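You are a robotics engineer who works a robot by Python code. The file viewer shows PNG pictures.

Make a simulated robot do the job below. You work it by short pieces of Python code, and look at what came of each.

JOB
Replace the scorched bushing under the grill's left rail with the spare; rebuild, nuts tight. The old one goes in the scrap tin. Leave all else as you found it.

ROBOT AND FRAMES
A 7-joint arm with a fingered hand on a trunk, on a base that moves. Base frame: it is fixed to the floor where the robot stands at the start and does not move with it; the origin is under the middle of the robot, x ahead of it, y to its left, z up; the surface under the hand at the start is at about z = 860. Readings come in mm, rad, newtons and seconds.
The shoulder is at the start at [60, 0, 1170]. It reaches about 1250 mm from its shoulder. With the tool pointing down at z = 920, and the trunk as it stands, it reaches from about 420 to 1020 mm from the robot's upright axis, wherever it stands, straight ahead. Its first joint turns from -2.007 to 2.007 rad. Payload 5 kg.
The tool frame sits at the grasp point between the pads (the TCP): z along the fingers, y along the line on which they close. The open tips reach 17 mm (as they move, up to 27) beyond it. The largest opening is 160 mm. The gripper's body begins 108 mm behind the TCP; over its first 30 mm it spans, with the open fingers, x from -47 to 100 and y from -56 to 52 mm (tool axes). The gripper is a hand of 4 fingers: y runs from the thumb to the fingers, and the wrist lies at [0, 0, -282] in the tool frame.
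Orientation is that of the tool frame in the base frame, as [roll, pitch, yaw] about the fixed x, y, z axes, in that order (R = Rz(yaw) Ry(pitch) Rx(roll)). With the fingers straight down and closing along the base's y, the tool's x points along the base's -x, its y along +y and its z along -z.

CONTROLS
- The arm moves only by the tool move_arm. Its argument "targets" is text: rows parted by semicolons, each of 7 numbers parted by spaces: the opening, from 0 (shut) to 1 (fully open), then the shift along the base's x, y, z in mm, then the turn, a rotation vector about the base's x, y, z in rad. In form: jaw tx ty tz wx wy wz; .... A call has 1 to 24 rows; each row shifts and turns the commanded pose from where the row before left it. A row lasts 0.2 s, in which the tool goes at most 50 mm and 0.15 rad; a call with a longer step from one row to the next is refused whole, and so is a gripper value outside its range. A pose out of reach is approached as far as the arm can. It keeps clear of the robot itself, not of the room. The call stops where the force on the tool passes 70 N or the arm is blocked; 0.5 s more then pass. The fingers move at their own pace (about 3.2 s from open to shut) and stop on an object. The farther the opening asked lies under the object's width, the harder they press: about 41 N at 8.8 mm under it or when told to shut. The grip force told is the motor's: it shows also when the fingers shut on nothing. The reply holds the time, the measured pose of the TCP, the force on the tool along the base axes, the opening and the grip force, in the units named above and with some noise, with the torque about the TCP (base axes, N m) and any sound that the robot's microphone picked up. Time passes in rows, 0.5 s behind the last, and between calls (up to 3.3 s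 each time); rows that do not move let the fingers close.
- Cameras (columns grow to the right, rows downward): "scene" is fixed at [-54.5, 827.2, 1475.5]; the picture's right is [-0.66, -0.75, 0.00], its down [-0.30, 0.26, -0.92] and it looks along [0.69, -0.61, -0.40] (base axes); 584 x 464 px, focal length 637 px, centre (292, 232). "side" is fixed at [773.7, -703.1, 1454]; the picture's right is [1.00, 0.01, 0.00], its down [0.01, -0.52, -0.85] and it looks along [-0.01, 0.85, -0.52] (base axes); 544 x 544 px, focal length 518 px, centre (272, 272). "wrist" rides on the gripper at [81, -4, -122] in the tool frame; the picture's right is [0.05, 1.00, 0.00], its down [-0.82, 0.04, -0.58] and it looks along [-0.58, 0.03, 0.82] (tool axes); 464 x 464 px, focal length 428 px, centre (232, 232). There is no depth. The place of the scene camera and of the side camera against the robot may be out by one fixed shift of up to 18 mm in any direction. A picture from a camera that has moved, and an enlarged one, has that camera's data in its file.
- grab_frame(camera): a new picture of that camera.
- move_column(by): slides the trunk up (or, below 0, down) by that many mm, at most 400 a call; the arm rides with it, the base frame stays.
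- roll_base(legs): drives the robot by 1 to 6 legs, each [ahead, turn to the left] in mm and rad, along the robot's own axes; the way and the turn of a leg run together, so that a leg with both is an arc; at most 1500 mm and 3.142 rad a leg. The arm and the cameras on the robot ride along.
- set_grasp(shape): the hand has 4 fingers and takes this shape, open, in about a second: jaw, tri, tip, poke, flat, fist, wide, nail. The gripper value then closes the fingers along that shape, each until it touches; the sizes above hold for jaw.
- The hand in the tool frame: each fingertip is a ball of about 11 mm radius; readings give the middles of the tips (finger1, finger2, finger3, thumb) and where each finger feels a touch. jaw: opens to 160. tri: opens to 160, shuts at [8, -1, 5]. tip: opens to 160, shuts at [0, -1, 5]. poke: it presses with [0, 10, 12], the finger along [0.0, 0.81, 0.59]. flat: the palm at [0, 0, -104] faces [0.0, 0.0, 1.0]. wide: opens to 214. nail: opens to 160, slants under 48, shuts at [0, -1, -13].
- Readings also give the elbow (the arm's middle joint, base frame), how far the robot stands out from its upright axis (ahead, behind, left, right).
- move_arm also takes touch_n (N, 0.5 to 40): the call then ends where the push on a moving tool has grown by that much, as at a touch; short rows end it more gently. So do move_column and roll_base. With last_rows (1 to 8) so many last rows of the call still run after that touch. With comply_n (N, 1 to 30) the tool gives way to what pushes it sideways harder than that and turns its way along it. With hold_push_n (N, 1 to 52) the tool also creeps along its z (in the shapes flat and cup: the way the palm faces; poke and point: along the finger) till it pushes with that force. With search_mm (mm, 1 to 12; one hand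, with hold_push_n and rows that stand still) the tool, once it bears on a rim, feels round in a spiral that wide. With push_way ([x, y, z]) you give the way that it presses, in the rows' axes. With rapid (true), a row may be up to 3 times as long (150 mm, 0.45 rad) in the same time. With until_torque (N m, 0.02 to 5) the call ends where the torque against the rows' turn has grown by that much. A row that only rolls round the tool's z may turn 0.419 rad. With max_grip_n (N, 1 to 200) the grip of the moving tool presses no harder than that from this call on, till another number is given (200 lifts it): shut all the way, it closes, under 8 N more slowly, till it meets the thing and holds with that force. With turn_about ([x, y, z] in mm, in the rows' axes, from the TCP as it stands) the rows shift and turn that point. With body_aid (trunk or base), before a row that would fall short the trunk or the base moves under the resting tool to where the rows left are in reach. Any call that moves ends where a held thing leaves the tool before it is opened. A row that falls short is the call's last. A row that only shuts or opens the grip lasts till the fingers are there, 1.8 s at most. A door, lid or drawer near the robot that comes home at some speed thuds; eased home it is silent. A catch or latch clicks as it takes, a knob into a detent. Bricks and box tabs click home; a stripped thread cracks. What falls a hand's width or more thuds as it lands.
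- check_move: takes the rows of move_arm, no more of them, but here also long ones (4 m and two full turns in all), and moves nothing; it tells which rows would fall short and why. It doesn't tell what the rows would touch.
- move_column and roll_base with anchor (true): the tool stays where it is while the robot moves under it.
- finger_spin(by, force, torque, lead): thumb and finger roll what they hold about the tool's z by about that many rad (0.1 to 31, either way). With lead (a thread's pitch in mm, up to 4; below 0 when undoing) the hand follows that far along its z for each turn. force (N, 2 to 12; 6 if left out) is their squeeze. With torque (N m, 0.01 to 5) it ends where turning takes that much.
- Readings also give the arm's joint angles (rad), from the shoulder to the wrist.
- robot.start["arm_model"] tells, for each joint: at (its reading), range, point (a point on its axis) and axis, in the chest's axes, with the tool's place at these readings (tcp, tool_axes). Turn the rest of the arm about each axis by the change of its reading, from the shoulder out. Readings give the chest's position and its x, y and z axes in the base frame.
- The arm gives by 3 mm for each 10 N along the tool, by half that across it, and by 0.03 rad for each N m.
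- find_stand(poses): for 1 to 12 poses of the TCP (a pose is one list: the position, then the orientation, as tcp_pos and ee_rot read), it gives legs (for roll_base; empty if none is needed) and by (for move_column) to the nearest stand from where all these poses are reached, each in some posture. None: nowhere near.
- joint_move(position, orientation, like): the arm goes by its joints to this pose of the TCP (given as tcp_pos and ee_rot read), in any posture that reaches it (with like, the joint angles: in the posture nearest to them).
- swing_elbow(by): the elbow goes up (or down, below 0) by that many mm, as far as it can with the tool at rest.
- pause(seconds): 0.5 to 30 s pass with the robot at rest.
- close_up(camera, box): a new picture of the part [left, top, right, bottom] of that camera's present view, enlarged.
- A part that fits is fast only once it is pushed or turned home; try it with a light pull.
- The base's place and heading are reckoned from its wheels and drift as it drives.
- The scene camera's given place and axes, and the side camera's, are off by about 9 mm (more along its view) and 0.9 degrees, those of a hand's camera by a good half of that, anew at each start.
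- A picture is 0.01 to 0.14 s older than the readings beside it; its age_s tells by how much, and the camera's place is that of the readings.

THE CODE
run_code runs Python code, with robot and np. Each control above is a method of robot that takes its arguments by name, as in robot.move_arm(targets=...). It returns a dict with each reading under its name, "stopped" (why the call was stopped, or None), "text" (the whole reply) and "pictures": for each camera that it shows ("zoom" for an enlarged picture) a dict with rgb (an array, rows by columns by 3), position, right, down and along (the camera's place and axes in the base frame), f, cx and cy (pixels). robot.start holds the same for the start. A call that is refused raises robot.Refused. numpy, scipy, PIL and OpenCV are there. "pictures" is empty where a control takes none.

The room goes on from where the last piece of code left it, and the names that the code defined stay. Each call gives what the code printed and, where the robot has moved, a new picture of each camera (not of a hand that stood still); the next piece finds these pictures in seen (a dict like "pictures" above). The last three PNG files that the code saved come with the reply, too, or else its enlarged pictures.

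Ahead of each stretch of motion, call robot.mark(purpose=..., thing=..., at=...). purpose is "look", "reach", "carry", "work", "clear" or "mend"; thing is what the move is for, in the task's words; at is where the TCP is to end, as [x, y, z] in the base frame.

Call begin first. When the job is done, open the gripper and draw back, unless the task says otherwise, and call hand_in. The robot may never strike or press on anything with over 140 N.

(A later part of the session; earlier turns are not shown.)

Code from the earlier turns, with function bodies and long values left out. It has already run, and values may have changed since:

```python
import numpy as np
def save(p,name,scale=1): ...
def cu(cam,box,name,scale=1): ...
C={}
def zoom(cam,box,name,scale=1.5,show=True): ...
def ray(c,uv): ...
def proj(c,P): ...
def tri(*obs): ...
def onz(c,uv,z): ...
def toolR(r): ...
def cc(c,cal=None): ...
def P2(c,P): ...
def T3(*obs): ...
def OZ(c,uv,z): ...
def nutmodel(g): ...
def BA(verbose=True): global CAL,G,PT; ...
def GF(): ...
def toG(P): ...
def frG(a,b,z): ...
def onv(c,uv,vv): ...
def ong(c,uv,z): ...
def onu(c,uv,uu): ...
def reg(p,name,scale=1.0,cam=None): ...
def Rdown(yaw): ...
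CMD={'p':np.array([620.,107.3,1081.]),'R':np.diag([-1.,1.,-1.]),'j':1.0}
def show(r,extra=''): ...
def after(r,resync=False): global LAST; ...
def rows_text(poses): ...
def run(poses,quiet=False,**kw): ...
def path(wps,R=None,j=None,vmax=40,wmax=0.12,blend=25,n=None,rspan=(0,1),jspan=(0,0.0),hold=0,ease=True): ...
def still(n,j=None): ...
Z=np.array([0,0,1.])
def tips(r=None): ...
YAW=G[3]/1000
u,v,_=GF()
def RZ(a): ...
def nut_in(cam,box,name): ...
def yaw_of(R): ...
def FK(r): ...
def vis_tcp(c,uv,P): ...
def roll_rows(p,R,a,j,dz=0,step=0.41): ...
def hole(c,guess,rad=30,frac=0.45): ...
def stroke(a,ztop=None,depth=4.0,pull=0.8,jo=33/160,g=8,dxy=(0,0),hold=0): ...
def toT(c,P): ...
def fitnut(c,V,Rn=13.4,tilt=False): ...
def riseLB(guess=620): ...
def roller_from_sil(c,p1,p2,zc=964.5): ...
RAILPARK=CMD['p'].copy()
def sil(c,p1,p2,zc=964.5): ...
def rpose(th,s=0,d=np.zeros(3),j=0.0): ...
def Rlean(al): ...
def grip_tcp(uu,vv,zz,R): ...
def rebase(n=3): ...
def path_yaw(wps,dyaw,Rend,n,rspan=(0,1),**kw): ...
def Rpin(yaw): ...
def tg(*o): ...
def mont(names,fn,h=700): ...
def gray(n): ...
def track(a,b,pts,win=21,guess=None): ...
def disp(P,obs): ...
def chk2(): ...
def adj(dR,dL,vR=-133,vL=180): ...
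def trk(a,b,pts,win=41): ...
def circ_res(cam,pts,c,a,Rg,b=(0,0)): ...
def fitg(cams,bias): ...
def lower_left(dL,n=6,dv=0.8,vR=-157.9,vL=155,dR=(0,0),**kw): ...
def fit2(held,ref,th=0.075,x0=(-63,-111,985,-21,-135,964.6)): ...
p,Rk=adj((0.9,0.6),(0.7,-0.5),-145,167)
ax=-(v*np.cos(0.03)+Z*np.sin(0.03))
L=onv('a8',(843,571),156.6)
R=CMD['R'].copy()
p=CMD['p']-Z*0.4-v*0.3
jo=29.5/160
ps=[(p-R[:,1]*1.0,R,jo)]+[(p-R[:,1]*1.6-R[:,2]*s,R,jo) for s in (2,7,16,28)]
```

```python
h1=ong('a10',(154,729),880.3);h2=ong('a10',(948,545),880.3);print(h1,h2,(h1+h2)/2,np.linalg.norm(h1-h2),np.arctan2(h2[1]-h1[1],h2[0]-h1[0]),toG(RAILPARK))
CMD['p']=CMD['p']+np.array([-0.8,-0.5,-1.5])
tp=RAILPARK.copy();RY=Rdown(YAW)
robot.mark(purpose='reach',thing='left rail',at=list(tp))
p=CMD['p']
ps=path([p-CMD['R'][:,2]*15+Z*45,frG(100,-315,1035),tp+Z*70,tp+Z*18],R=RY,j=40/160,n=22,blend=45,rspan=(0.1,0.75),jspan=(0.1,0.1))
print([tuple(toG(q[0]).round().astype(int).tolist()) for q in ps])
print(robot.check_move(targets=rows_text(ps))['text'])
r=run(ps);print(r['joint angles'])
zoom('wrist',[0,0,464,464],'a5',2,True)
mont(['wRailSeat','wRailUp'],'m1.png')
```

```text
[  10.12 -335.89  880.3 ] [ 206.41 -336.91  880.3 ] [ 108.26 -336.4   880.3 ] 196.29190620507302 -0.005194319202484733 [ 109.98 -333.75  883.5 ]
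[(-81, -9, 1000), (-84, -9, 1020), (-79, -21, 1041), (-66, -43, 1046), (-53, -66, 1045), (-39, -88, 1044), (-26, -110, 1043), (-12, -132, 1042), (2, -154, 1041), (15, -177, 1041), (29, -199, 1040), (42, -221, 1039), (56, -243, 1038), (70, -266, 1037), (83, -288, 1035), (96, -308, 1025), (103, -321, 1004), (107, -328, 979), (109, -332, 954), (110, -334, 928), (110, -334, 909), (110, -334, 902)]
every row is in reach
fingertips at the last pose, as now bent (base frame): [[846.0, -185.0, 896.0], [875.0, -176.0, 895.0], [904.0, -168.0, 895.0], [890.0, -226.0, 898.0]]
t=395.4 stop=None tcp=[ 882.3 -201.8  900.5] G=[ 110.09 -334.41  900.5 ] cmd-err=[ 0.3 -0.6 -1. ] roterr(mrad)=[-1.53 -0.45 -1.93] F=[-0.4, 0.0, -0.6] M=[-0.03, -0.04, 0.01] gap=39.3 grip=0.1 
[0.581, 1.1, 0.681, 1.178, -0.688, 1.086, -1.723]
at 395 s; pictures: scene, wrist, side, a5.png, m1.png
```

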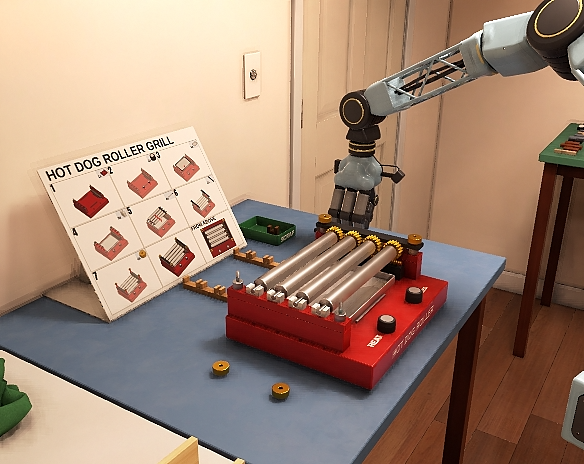

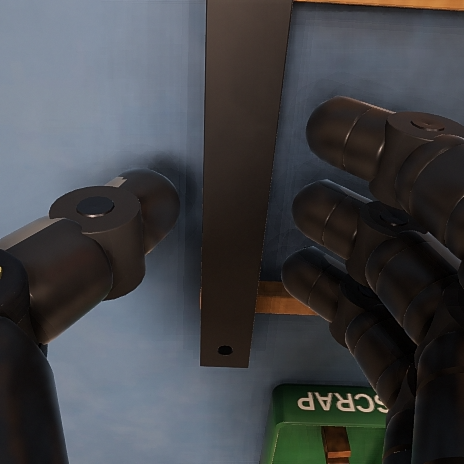

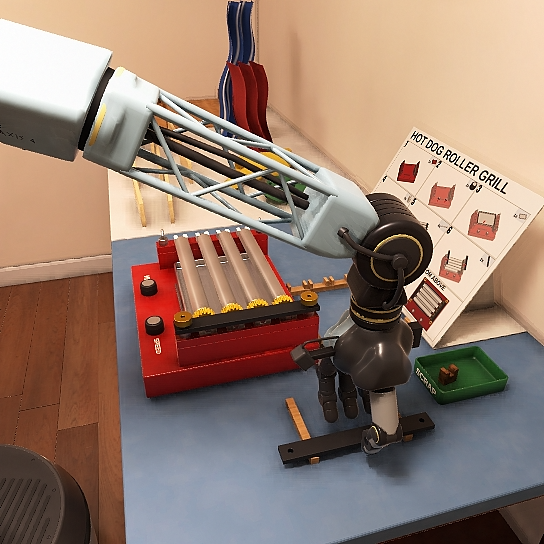

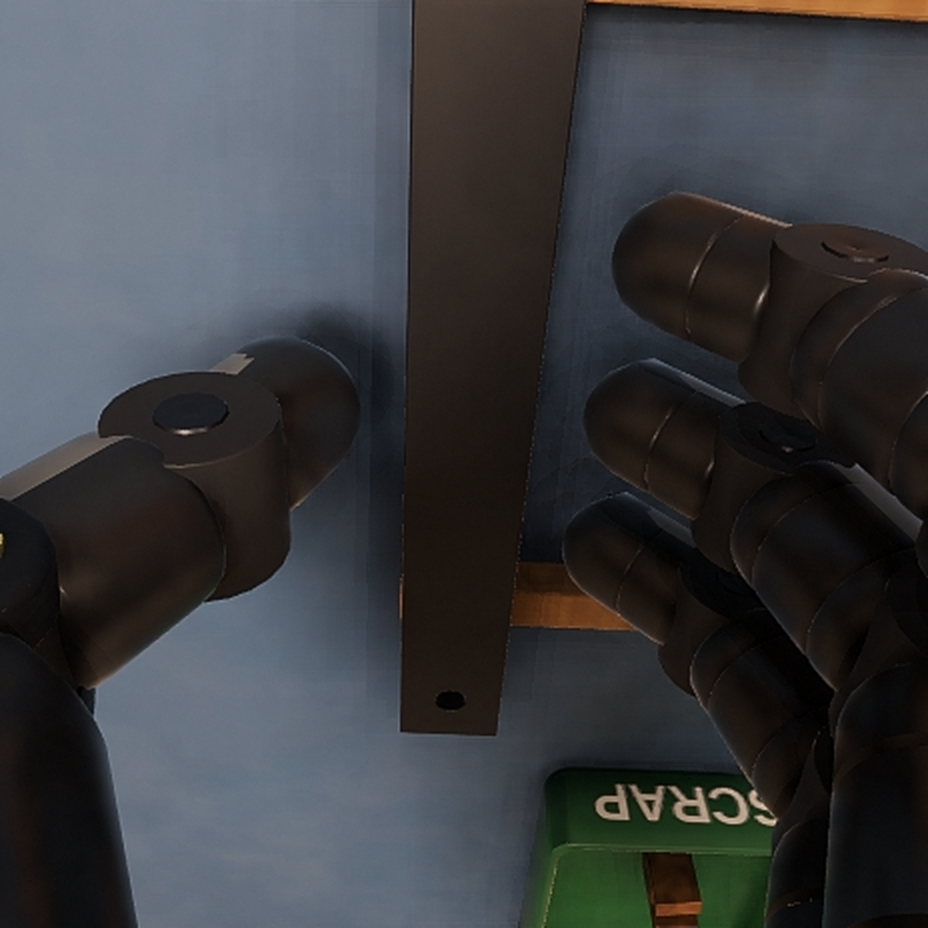

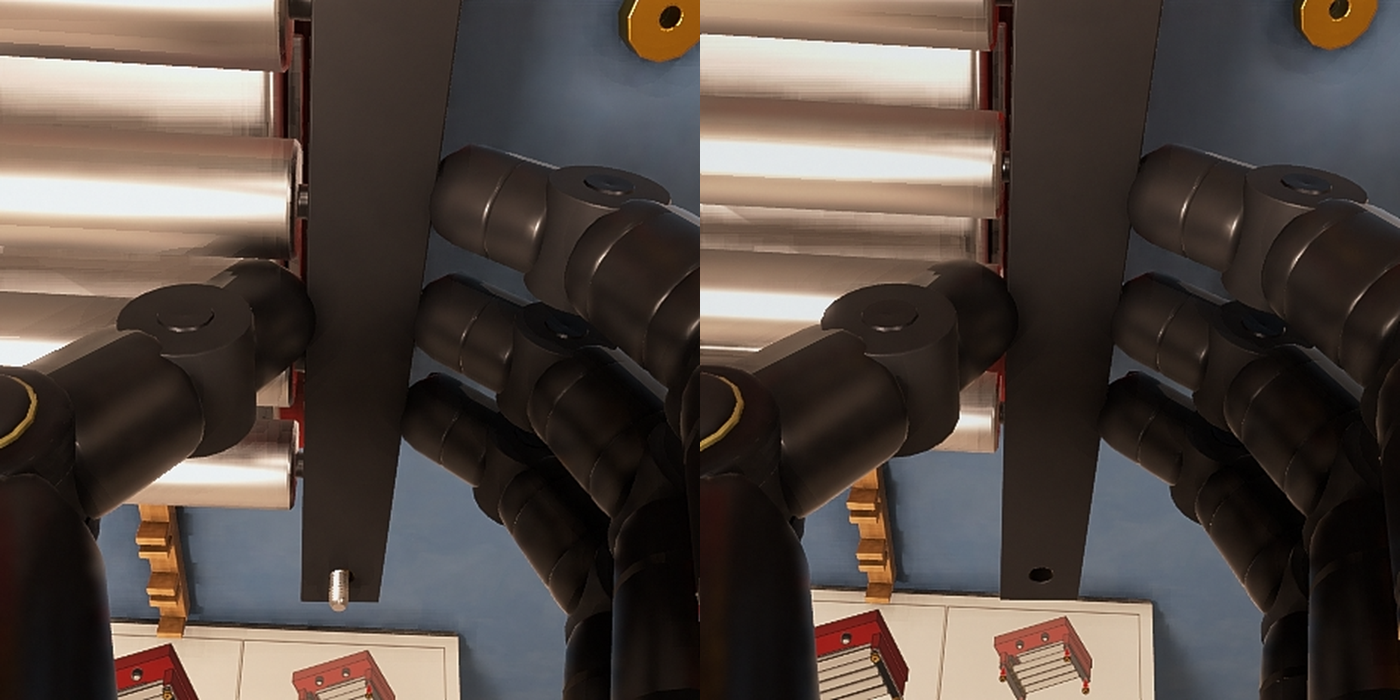

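```python
def ontool(c,uv,zt):
    o,d=ray(cc(c),uv);o=toT(c,o);d=d@C[c]['R'];return o+d*(zt-o[2])/d[2]
for zt in (2.5,3,4): print('ref hole',ontool('wRailUp',(452,762),zt),'edges',ontool('wRailUp',(418,0),zt),ontool('wRailUp',(612,0),zt))
for zt in (19,20,21): print('now hole',ontool('a5',(450.5,700.5),zt),'edges',ontool('a5',(412,0),zt),ontool('a5',(587,0),zt))
```

```text
ref hole [-97.18   0.82   2.5 ] edges [ 65.1  -11.34   2.5 ] [66.52 13.99  2.5 ]
ref hole [-97.88   0.85   3.  ] edges [ 65.03 -11.36   3.  ] [66.46 14.07  3.  ]
ref hole [-99.29   0.9    4.  ] edges [ 64.91 -11.4    4.  ] [66.35 14.22  4.  ]
now hole [-94.88   0.09  19.  ] edges [ 63.   -12.96  19.  ] [64.44 12.87 19.  ]
now hole [-96.11   0.13  20.  ] edges [ 62.87 -13.01  20.  ] [64.33 13.   20.  ]
now hole [-97.34   0.17  21.  ] edges [ 62.75 -13.06  21.  ] [64.21 13.13 21.  ]
at 395 s; pictures: none, as the robot has not moved
```

```python
def edge(c,y,x0,w=8,h=6):
    im=np.asarray(C[c]['im']).astype(float)[y-h:y+h+1,x0-w:x0+w+1].mean(0)
    g=np.linalg.norm(np.diff(im,axis=0),axis=1);i=g.argmax();lo,hi=max(i-2,0),min(i+3,len(g))
    return x0-w+1+(g[lo:hi]*np.arange(lo,hi)).sum()/g[lo:hi].sum()
for c,rows,zts in (('wRailUp',[(100,415,600),(690,400,513),(770,400,503)],(2,3,4)),('a5',[(100,410,573),(480,403,527),(700,401,501)],(18,19,20,21))):
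    for y,a,b in rows:
        xa,xb=edge(c,y,a),edge(c,y,b)
        print(c,y,round(xa,1),round(xb,1),[(zt,round(np.linalg.norm(ontool(c,(xb,y),zt)-ontool(c,(xa,y),zt)),2),((ontool(c,(xb,y),zt)+ontool(c,(xa,y),zt))/2)[:2].round(1).tolist()) for zt in zts])
```

```text
wRailUp 100 412.4 599.8 [(2, np.float64(25.96), [53.6, 1.2]), (3, np.float64(26.17), [53.4, 1.2]), (4, np.float64(26.38), [53.1, 1.3])]
wRailUp 690 399.9 515.8 [(2, np.float64(25.79), [-70.3, 0.9]), (3, np.float64(26.0), [-71.5, 0.9]), (4, np.float64(26.2), [-72.7, 1.0])]
wRailUp 770 398.0 504.0 [(2, np.float64(25.7), [-99.7, 0.7]), (3, np.float64(25.91), [-101.1, 0.7]), (4, np.float64(26.11), [-102.5, 0.8])]
a5 100 410.0 573.8 [(18, np.float64(25.58), [50.0, -0.2]), (19, np.float64(25.76), [49.8, -0.1]), (20, np.float64(25.94), [49.5, -0.1]), (21, np.float64(26.12), [49.3, -0.1])]
a5 480 404.2 526.8 [(18, np.float64(25.3), [-24.0, -0.1]), (19, np.float64(25.48), [-24.7, -0.1]), (20, np.float64(25.66), [-25.5, -0.0]), (21, np.float64(25.84), [-26.2, 0.0])]
a5 700 400.2 500.0 [(18, np.float64(25.29), [-93.5, -0.1]), (19, np.float64(25.46), [-94.7, -0.0]), (20, np.float64(25.64), [-95.9, 0.0]), (21, np.float64(25.82), [-97.2, 0.1])]
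at 395 s; pictures: none, as the robot has not moved
```

```python
p=CMD['p']-Z*18.3
ps=path([p],j=34/160,n=4)+[(p,CMD['R'],0.0)]
r=run(ps,max_grip_n=20);print(r.get('touch'),r['fingertips'])
zoom('wrist',[0,0,464,464],'a5',2,False)
mont(['wRailUp','a5'],'m1.png')
```

```text
t=397.5 stop=None tcp=[ 882.  -203.1  884.3] G=[ 109.43 -335.57  884.3 ] cmd-err=[ 0.  -1.9  1.1] roterr(mrad)=[-0.96 -2.37 -1.93] F=[0.6, 0.3, 0.9] M=[0.02, -0.04, -0.02] gap=22.6 grip=19.7 
[[29.3, 12.0, 5.8], [-0.2, 13.0, 5.3], [-30.1, 13.3, 5.7], [-0.1, -13.2, 3.9]] [[30.3, 20.8, 4.9], [0.8, 21.2, 6.3], [-29.4, 21.9, 5.6], [0.6, -22.3, 4.1]]
at 397 s; pictures: scene, wrist, side, m1.png
```

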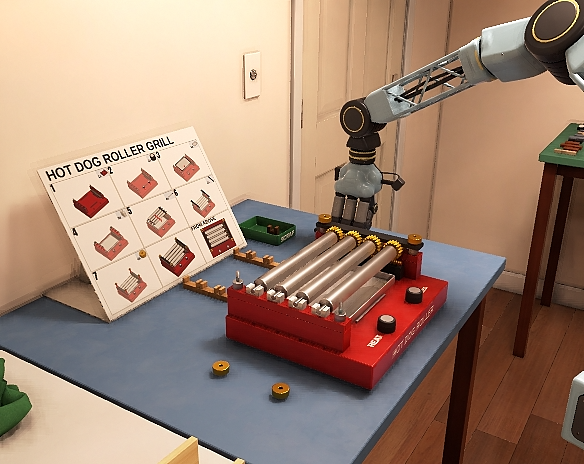

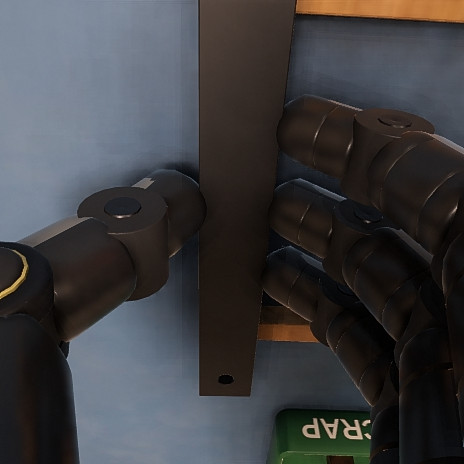

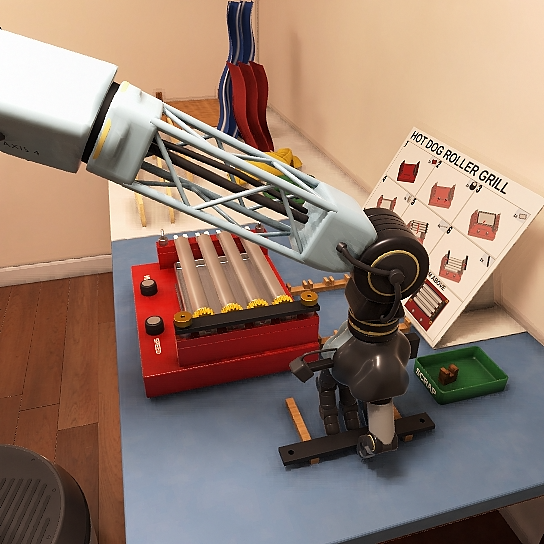

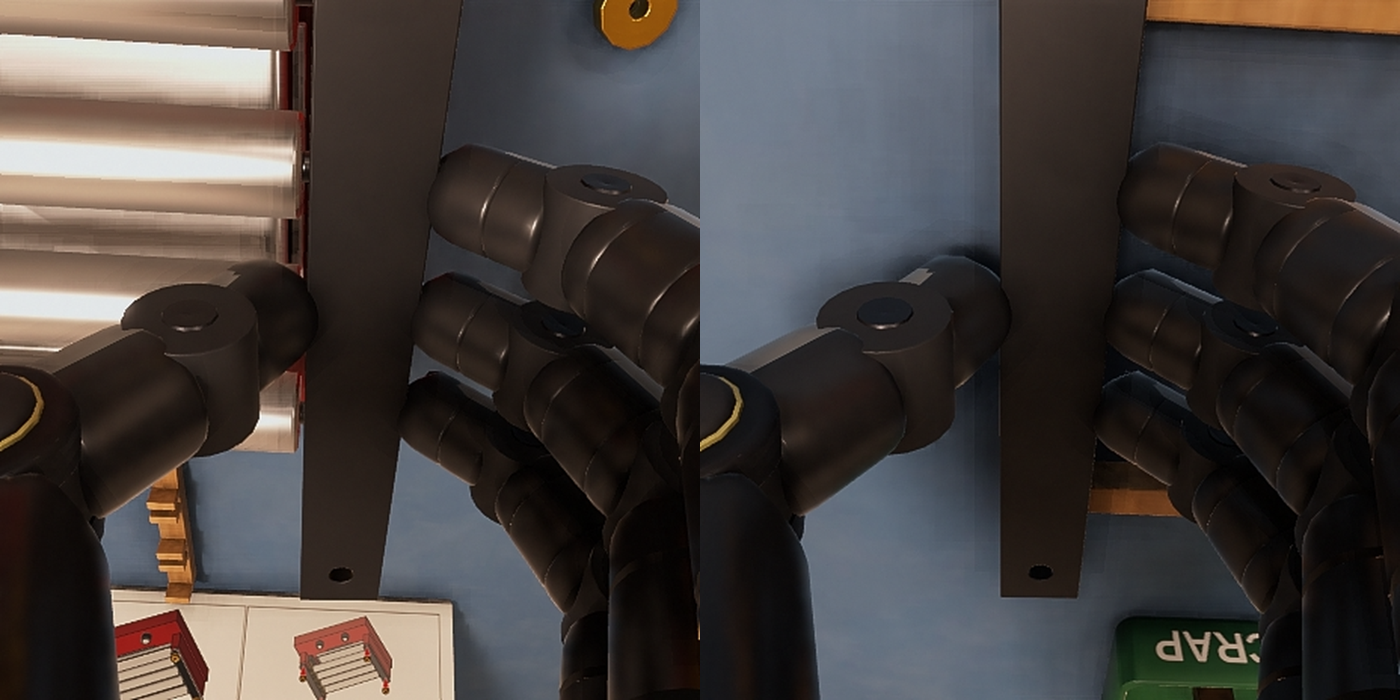

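```python
Rr=RZ(0.009)@RY
tp=frG(0,150.9,1008.0)
robot.mark(purpose='carry',thing='left rail',at=list(frG(0,150.5,983)))
p0=CMD['p'].copy()
ps=path([p0+Z*70,frG(95,-270,1045),frG(2,140,1045),tp],R=Rr,n=22,blend=45,rspan=(0.25,0.8))
ps=[(p0+Z*3,CMD['R'],0.0)]+ps
print(max(np.linalg.norm(a[0]-b[0]) for a,b in zip(ps,ps[1:])),[tuple(toG(q[0]).round().astype(int).tolist()) for q in ps])
r=run(ps);print(r.get('touch'),r['joint angles'])
def chkrail():
    zoom('scene',[215,250,265,290],'c1',1.5,False)
    zoom('scene',[315,280,365,320],'c2',1.5,False)
    zoom('side',[140,200,190,250],'c3',1.5,False)
    zoom('side',[235,188,285,238],'c4',1.5,False)
    zoom('wrist',[0,0,464,464],'a5',2,True)
    mont(['c1','c2'],'m1.png',696);mont(['c3','c4'],'m2.png',816)
chkrail()
```

```text
30.96471017649661 [(110, -334, 886), (110, -334, 896), (110, -334, 920), (109, -328, 951), (106, -315, 979), (102, -298, 1004), (97, -278, 1027), (91, -252, 1041), (84, -222, 1045), (77, -192, 1045), (70, -162, 1045), (64, -131, 1045), (57, -101, 1045), (50, -71, 1045), (43, -41, 1045), (36, -11, 1045), (29, 20, 1045), (22, 50, 1045), (16, 80, 1045), (9, 110, 1044), (2, 139, 1036), (0, 148, 1017), (0, 151, 1008)]
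t=402.5 stop=None tcp=[ 639.8  233.8 1007.9] G=[   2.53  152.4  1007.9 ] cmd-err=[ 2.    2.16 -0.1 ] roterr(mrad)=[-0.02  2.09 -5.93] F=[0.5, 0.8, -0.6] M=[-0.02, 0.0, 0.0] gap=22.6 grip=19.9 
[[29.6, 12.1, 5.4], [-0.4, 12.2, 6.0], [-30.4, 13.2, 6.1], [-0.3, -13.5, 3.6]] [0.22, 0.63, 0.799, 1.885, -0.581, 0.876, -0.995]
at 402 s; pictures: scene, wrist, side, a5.png, m1.png, m2.png
```

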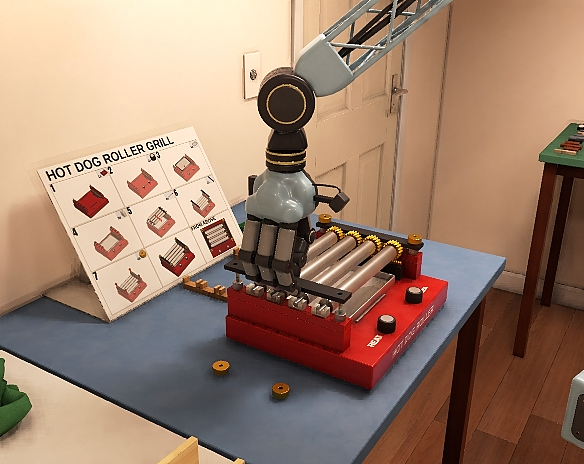

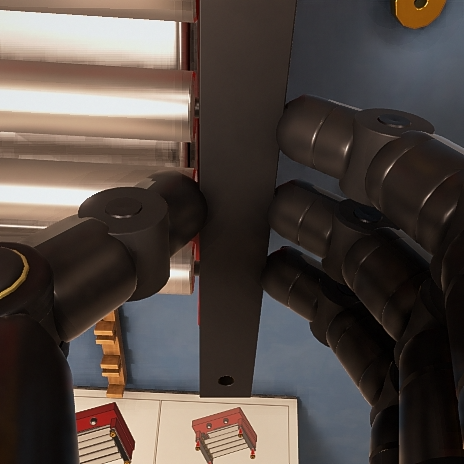

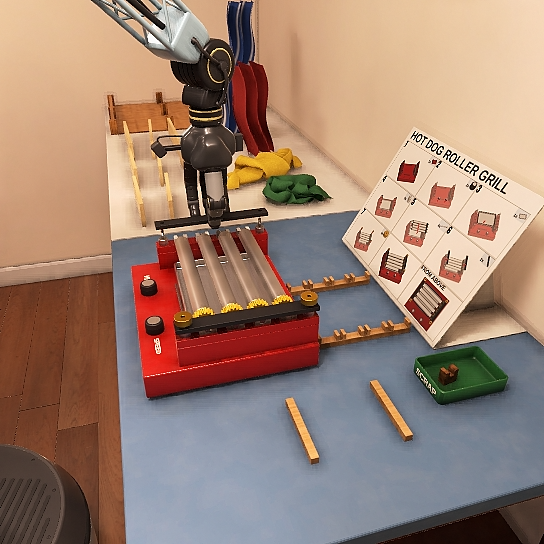

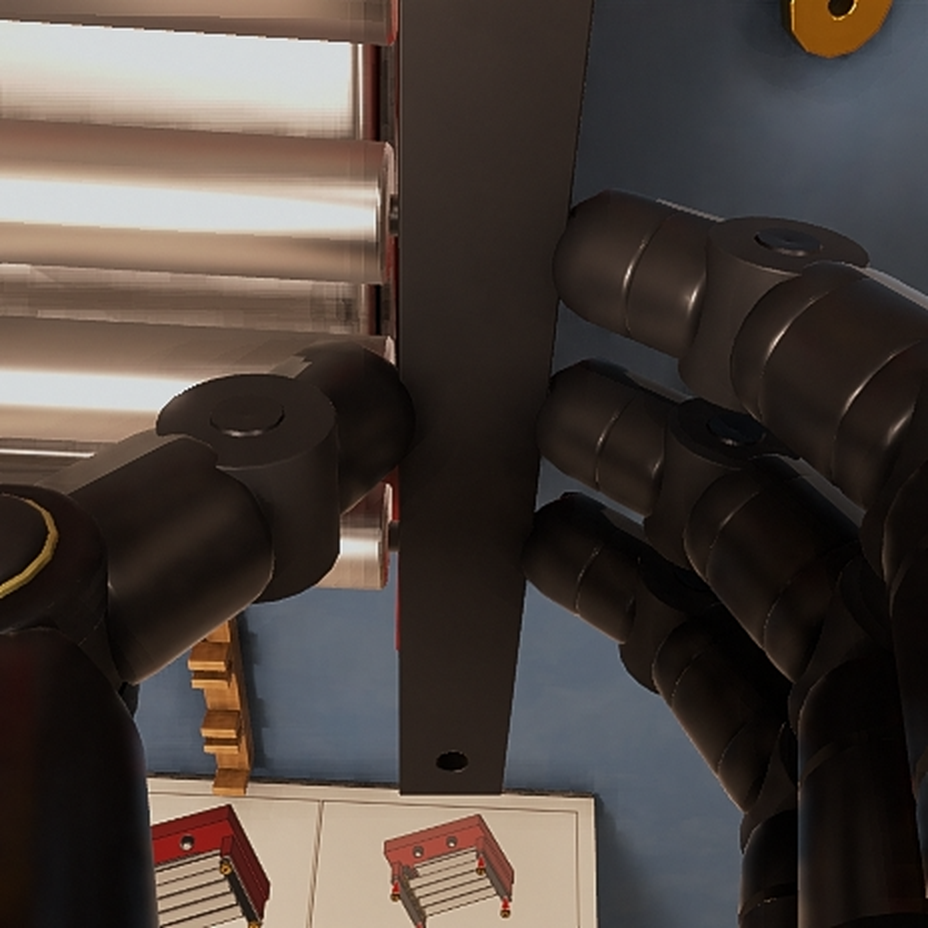

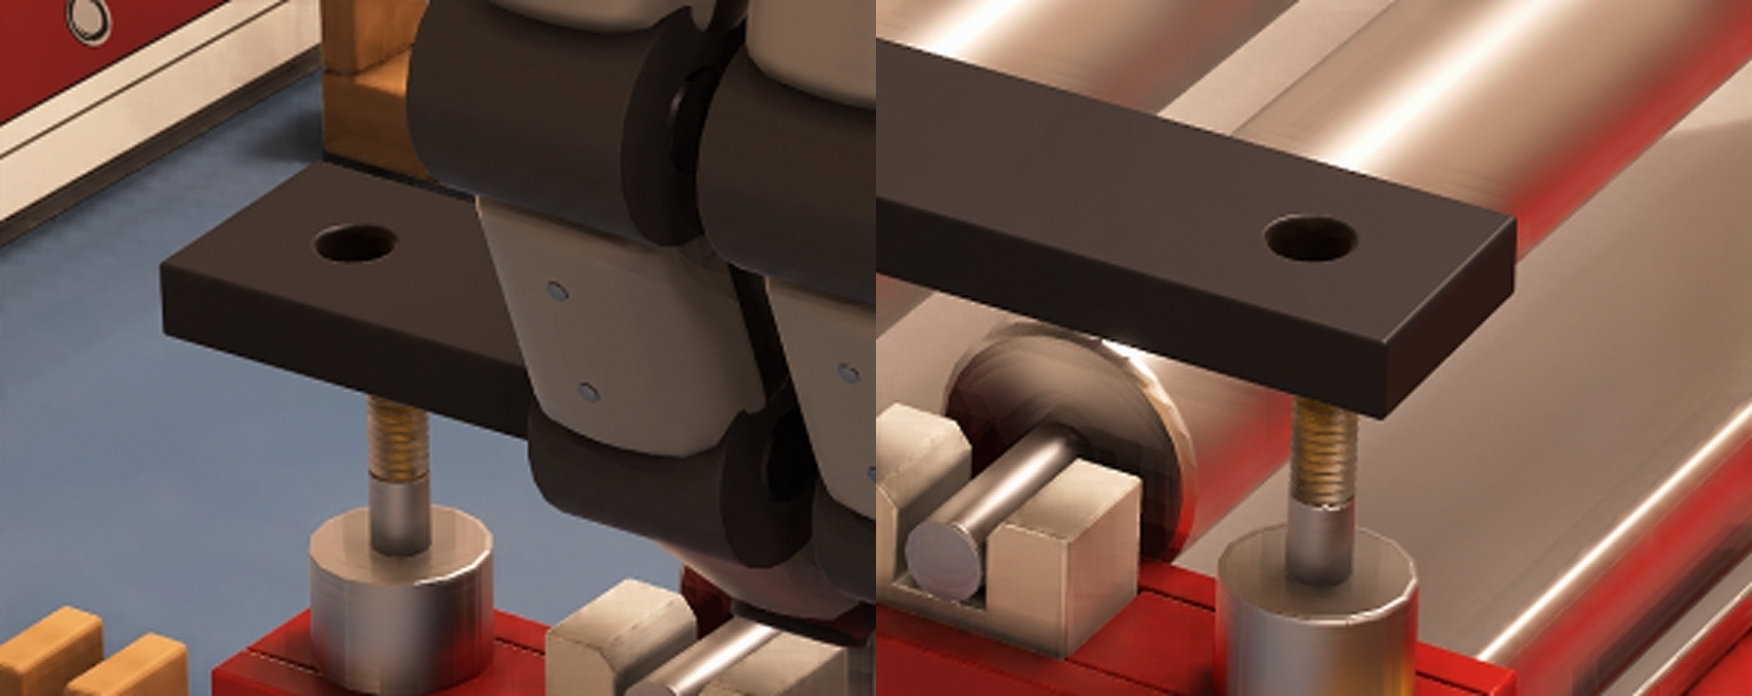

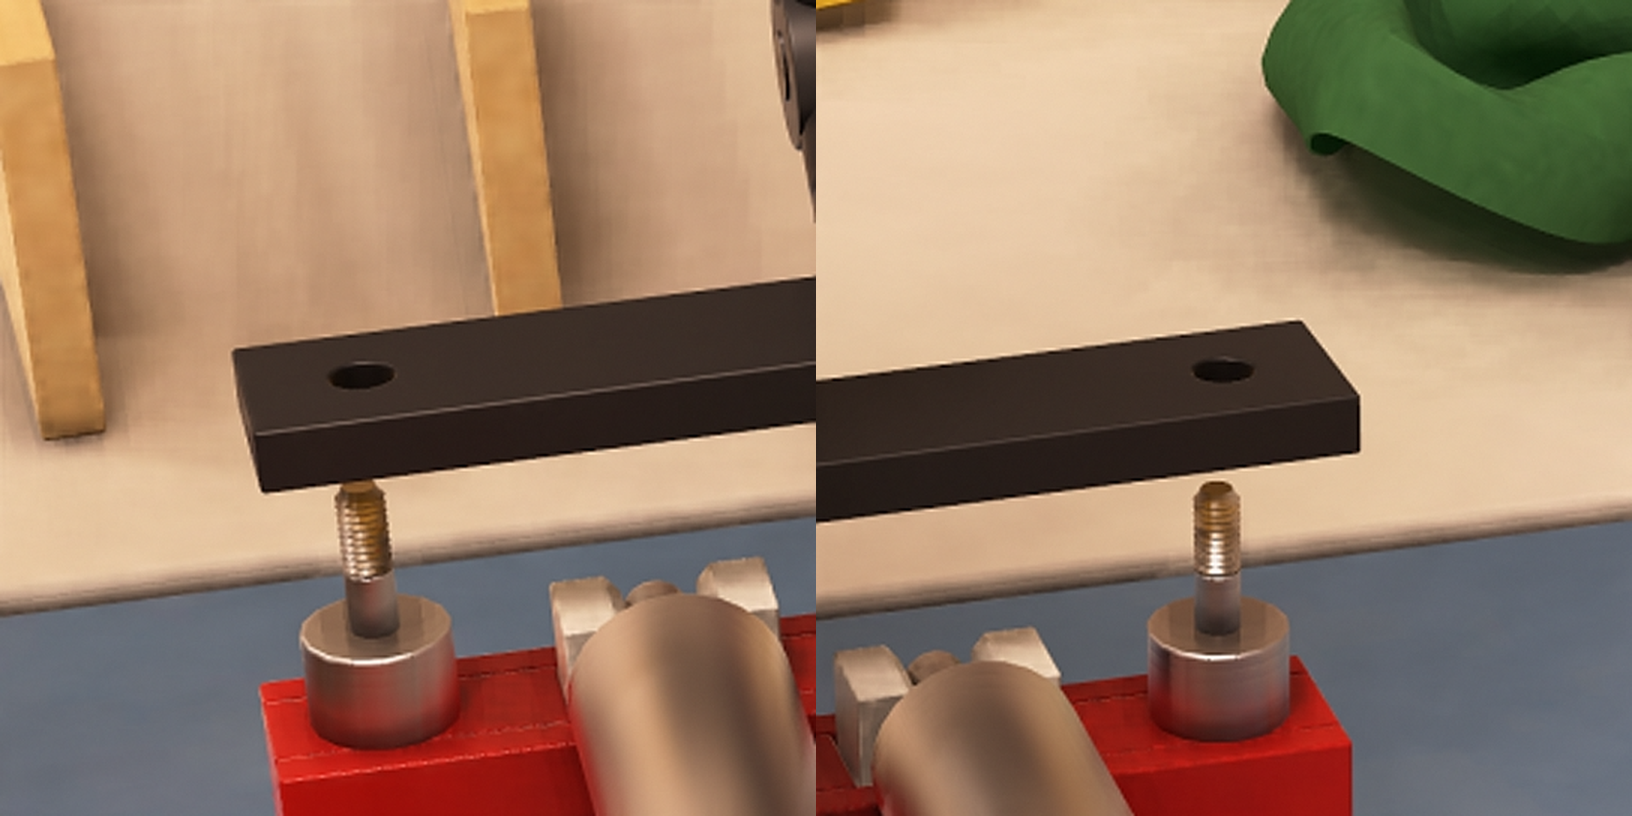

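```python
SB=tg(('c1',(401,541)),('c4',(402,625)));SF=tg(('c2',(441,571)),('c3',(375,628)))
HB=tg(('c1',(356,244)),('c4',(407,370)));HF=tg(('c2',(435,238)),('c3',(362,375)))
print(SB,HB,HB[0]-SB[0]);print(SF,HF,HF[0]-SF[0])
```

```text
(array([ 98.33, 150.33, 971.31]), np.float64(0.02)) (array([ 100.26,  153.96, 1004.45]), np.float64(0.14)) [ 1.93  3.63 33.14]
(array([-98.35, 150.48, 971.31]), np.float64(0.02)) (array([ -96.37,  150.94, 1004.49]), np.float64(0.13)) [ 1.98  0.46 33.18]
at 402 s; pictures: none, as the robot has not moved
```

```python
Rr=RZ(-0.0161)@CMD['R']
p=CMD['p']-u*1.95-v*2.05-Z*4.2
r=run(path([p],R=Rr,n=3))
chkrail()
```

```text
t=403.3 stop=None tcp=[ 636.7  231.7 1004.7] G=[  -1.04  151.27 1004.7 ] cmd-err=[0.18 2.58 0.9 ] roterr(mrad)=[0.57 0.17 4.17] F=[0.4, 0.4, -1.2] M=[-0.02, 0.02, -0.02] gap=22.6 grip=20.7
at 403 s; pictures: scene, wrist, side, a5.png, m1.png, m2.png
```

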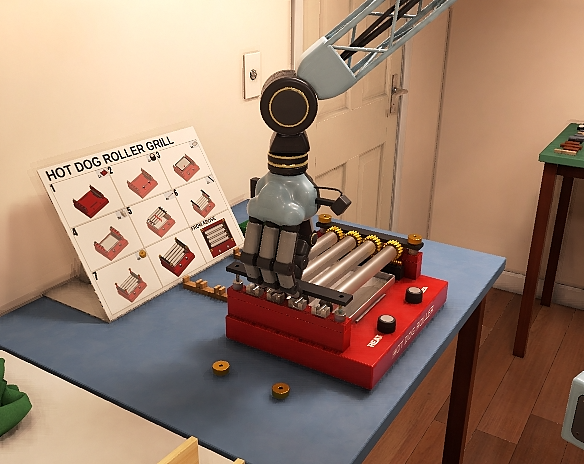

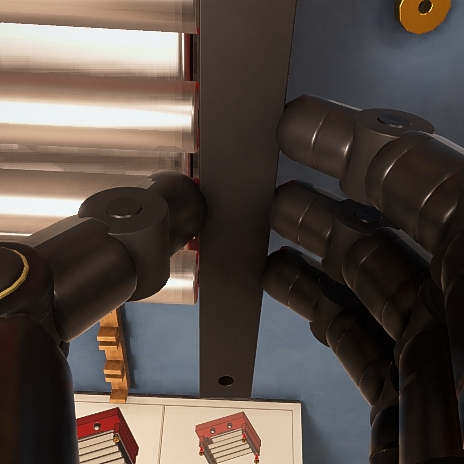

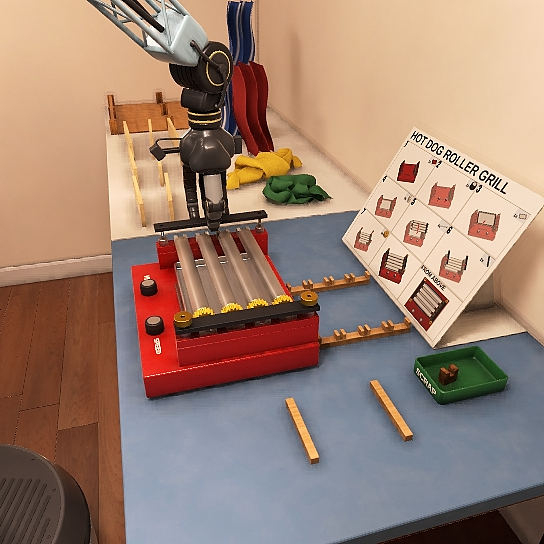

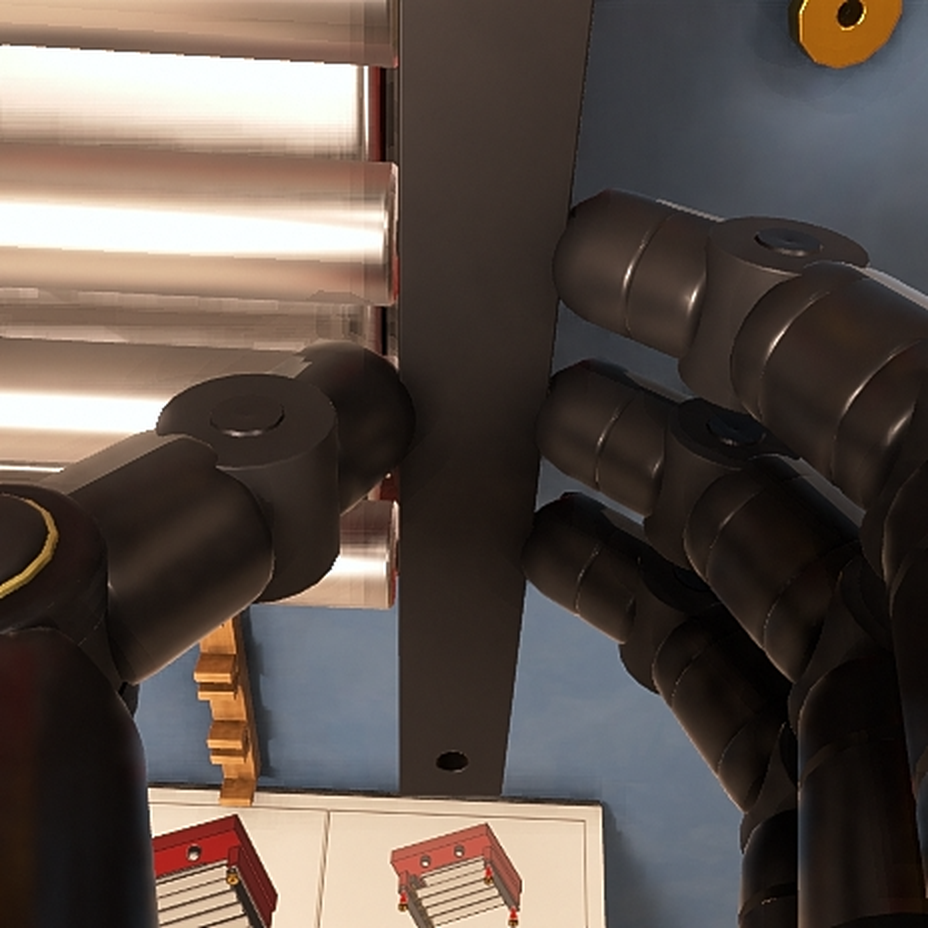

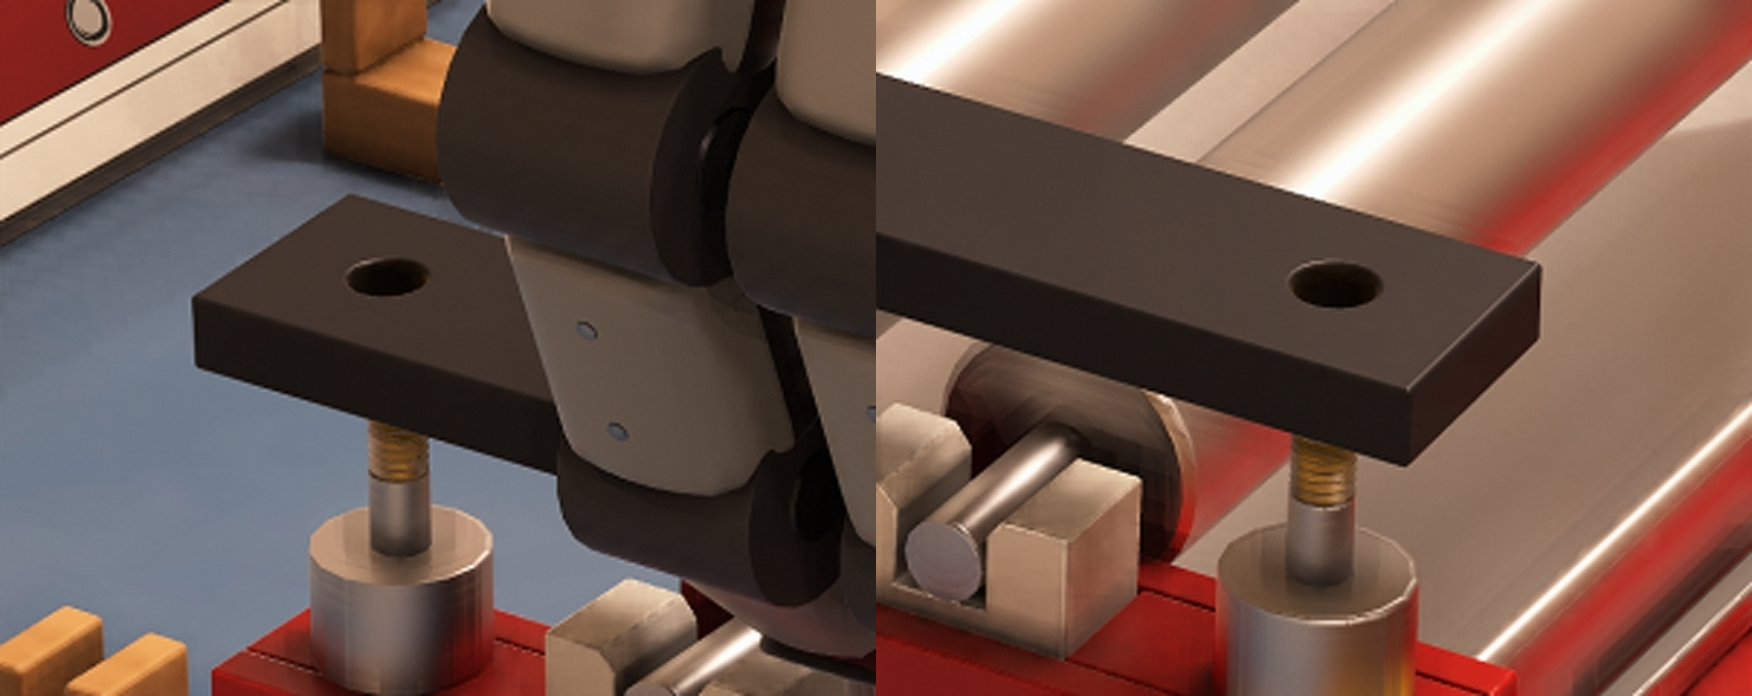

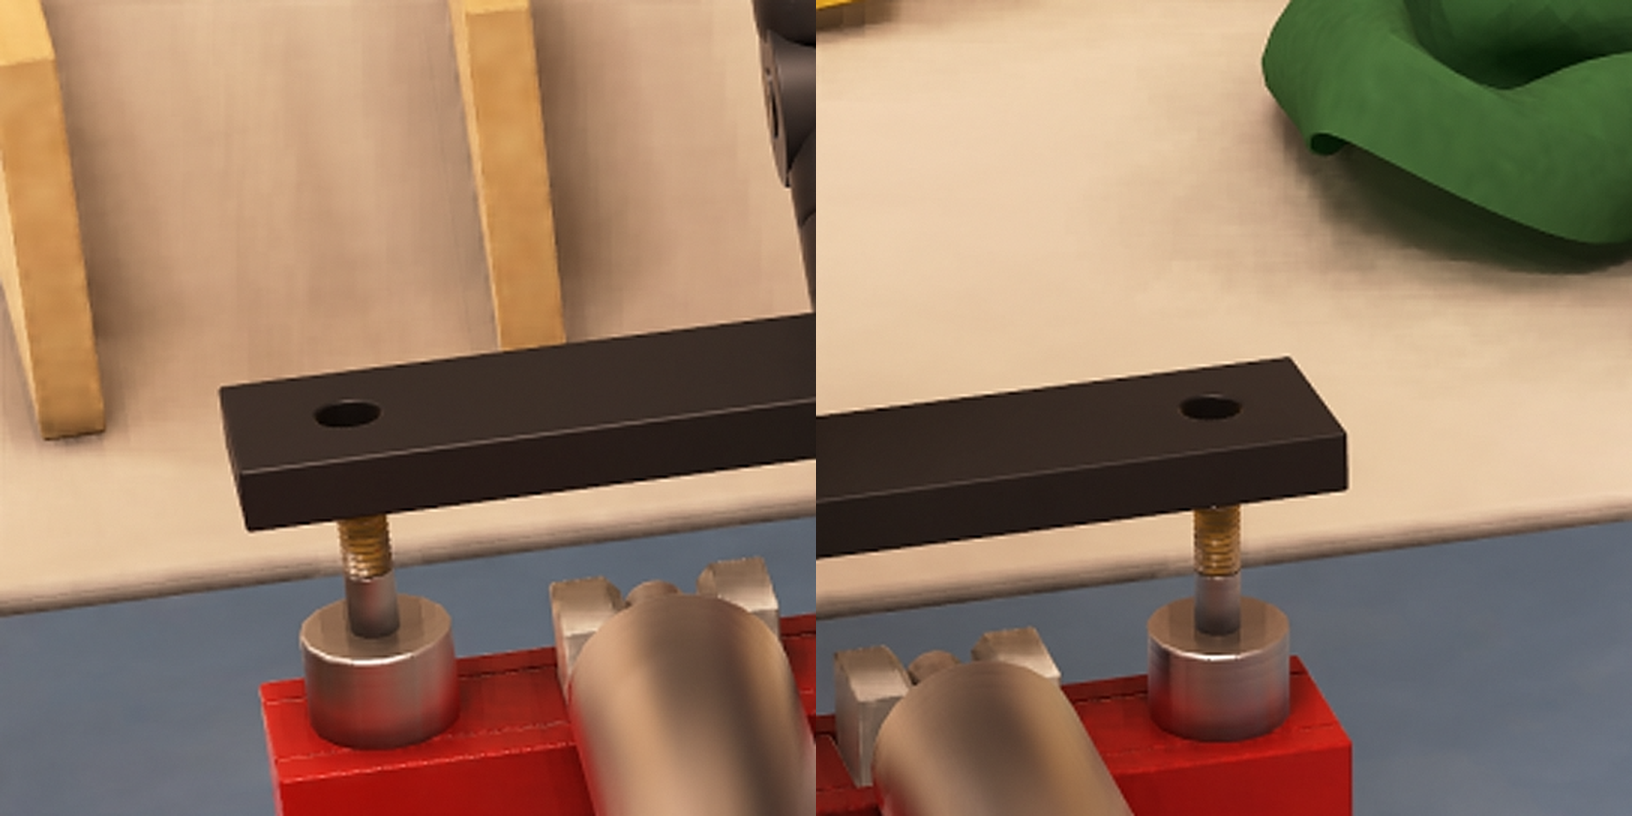

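```python
HB=tg(('c1',(388,277)),('c4',(395,407)));HF=tg(('c2',(459,284)),('c3',(348,413)))
dB=HB[0]-SB[0];dF=HF[0]-SF[0];print(HB,dB);print(HF,dF)
```

```text
(array([  98.1 ,  151.83, 1000.63]), np.float64(0.14)) [-0.23  1.5  29.32]
(array([ -98.54,  150.13, 1000.18]), np.float64(0.11)) [-0.19 -0.35 28.87]
at 403 s; pictures: none, as the robot has not moved
```

```python
Rr=RZ(-0.009)@CMD['R']
p=CMD['p']+u*0.2-v*0.55
ps=[(p-Z*d,Rr,0.0) for d in (0.5,2,4,7,11,15,18,20,21.6)]
r=run(ps,touch_n=4);CMD['R']=Rr
chkrail()
```

```text
t=405.3 stop=stopped in row 8: the force on the tool changed by as much as was asked; the commanded pose now lies on the row's line, as far along as the tool got tcp=[636.6 231.  991.5] G=[ -1.33 150.63 991.5 ] cmd-err=[-0.27  2.35  9.3 ] roterr(mrad)=[ 0.16 -2.04  5.17] F=[-0.6, 1.8, 1.6] M=[0.0, 0.03, 0.0] gap=22.3 grip=19.4
at 405 s; pictures: scene, wrist, side, a5.png, m1.png, m2.png
```

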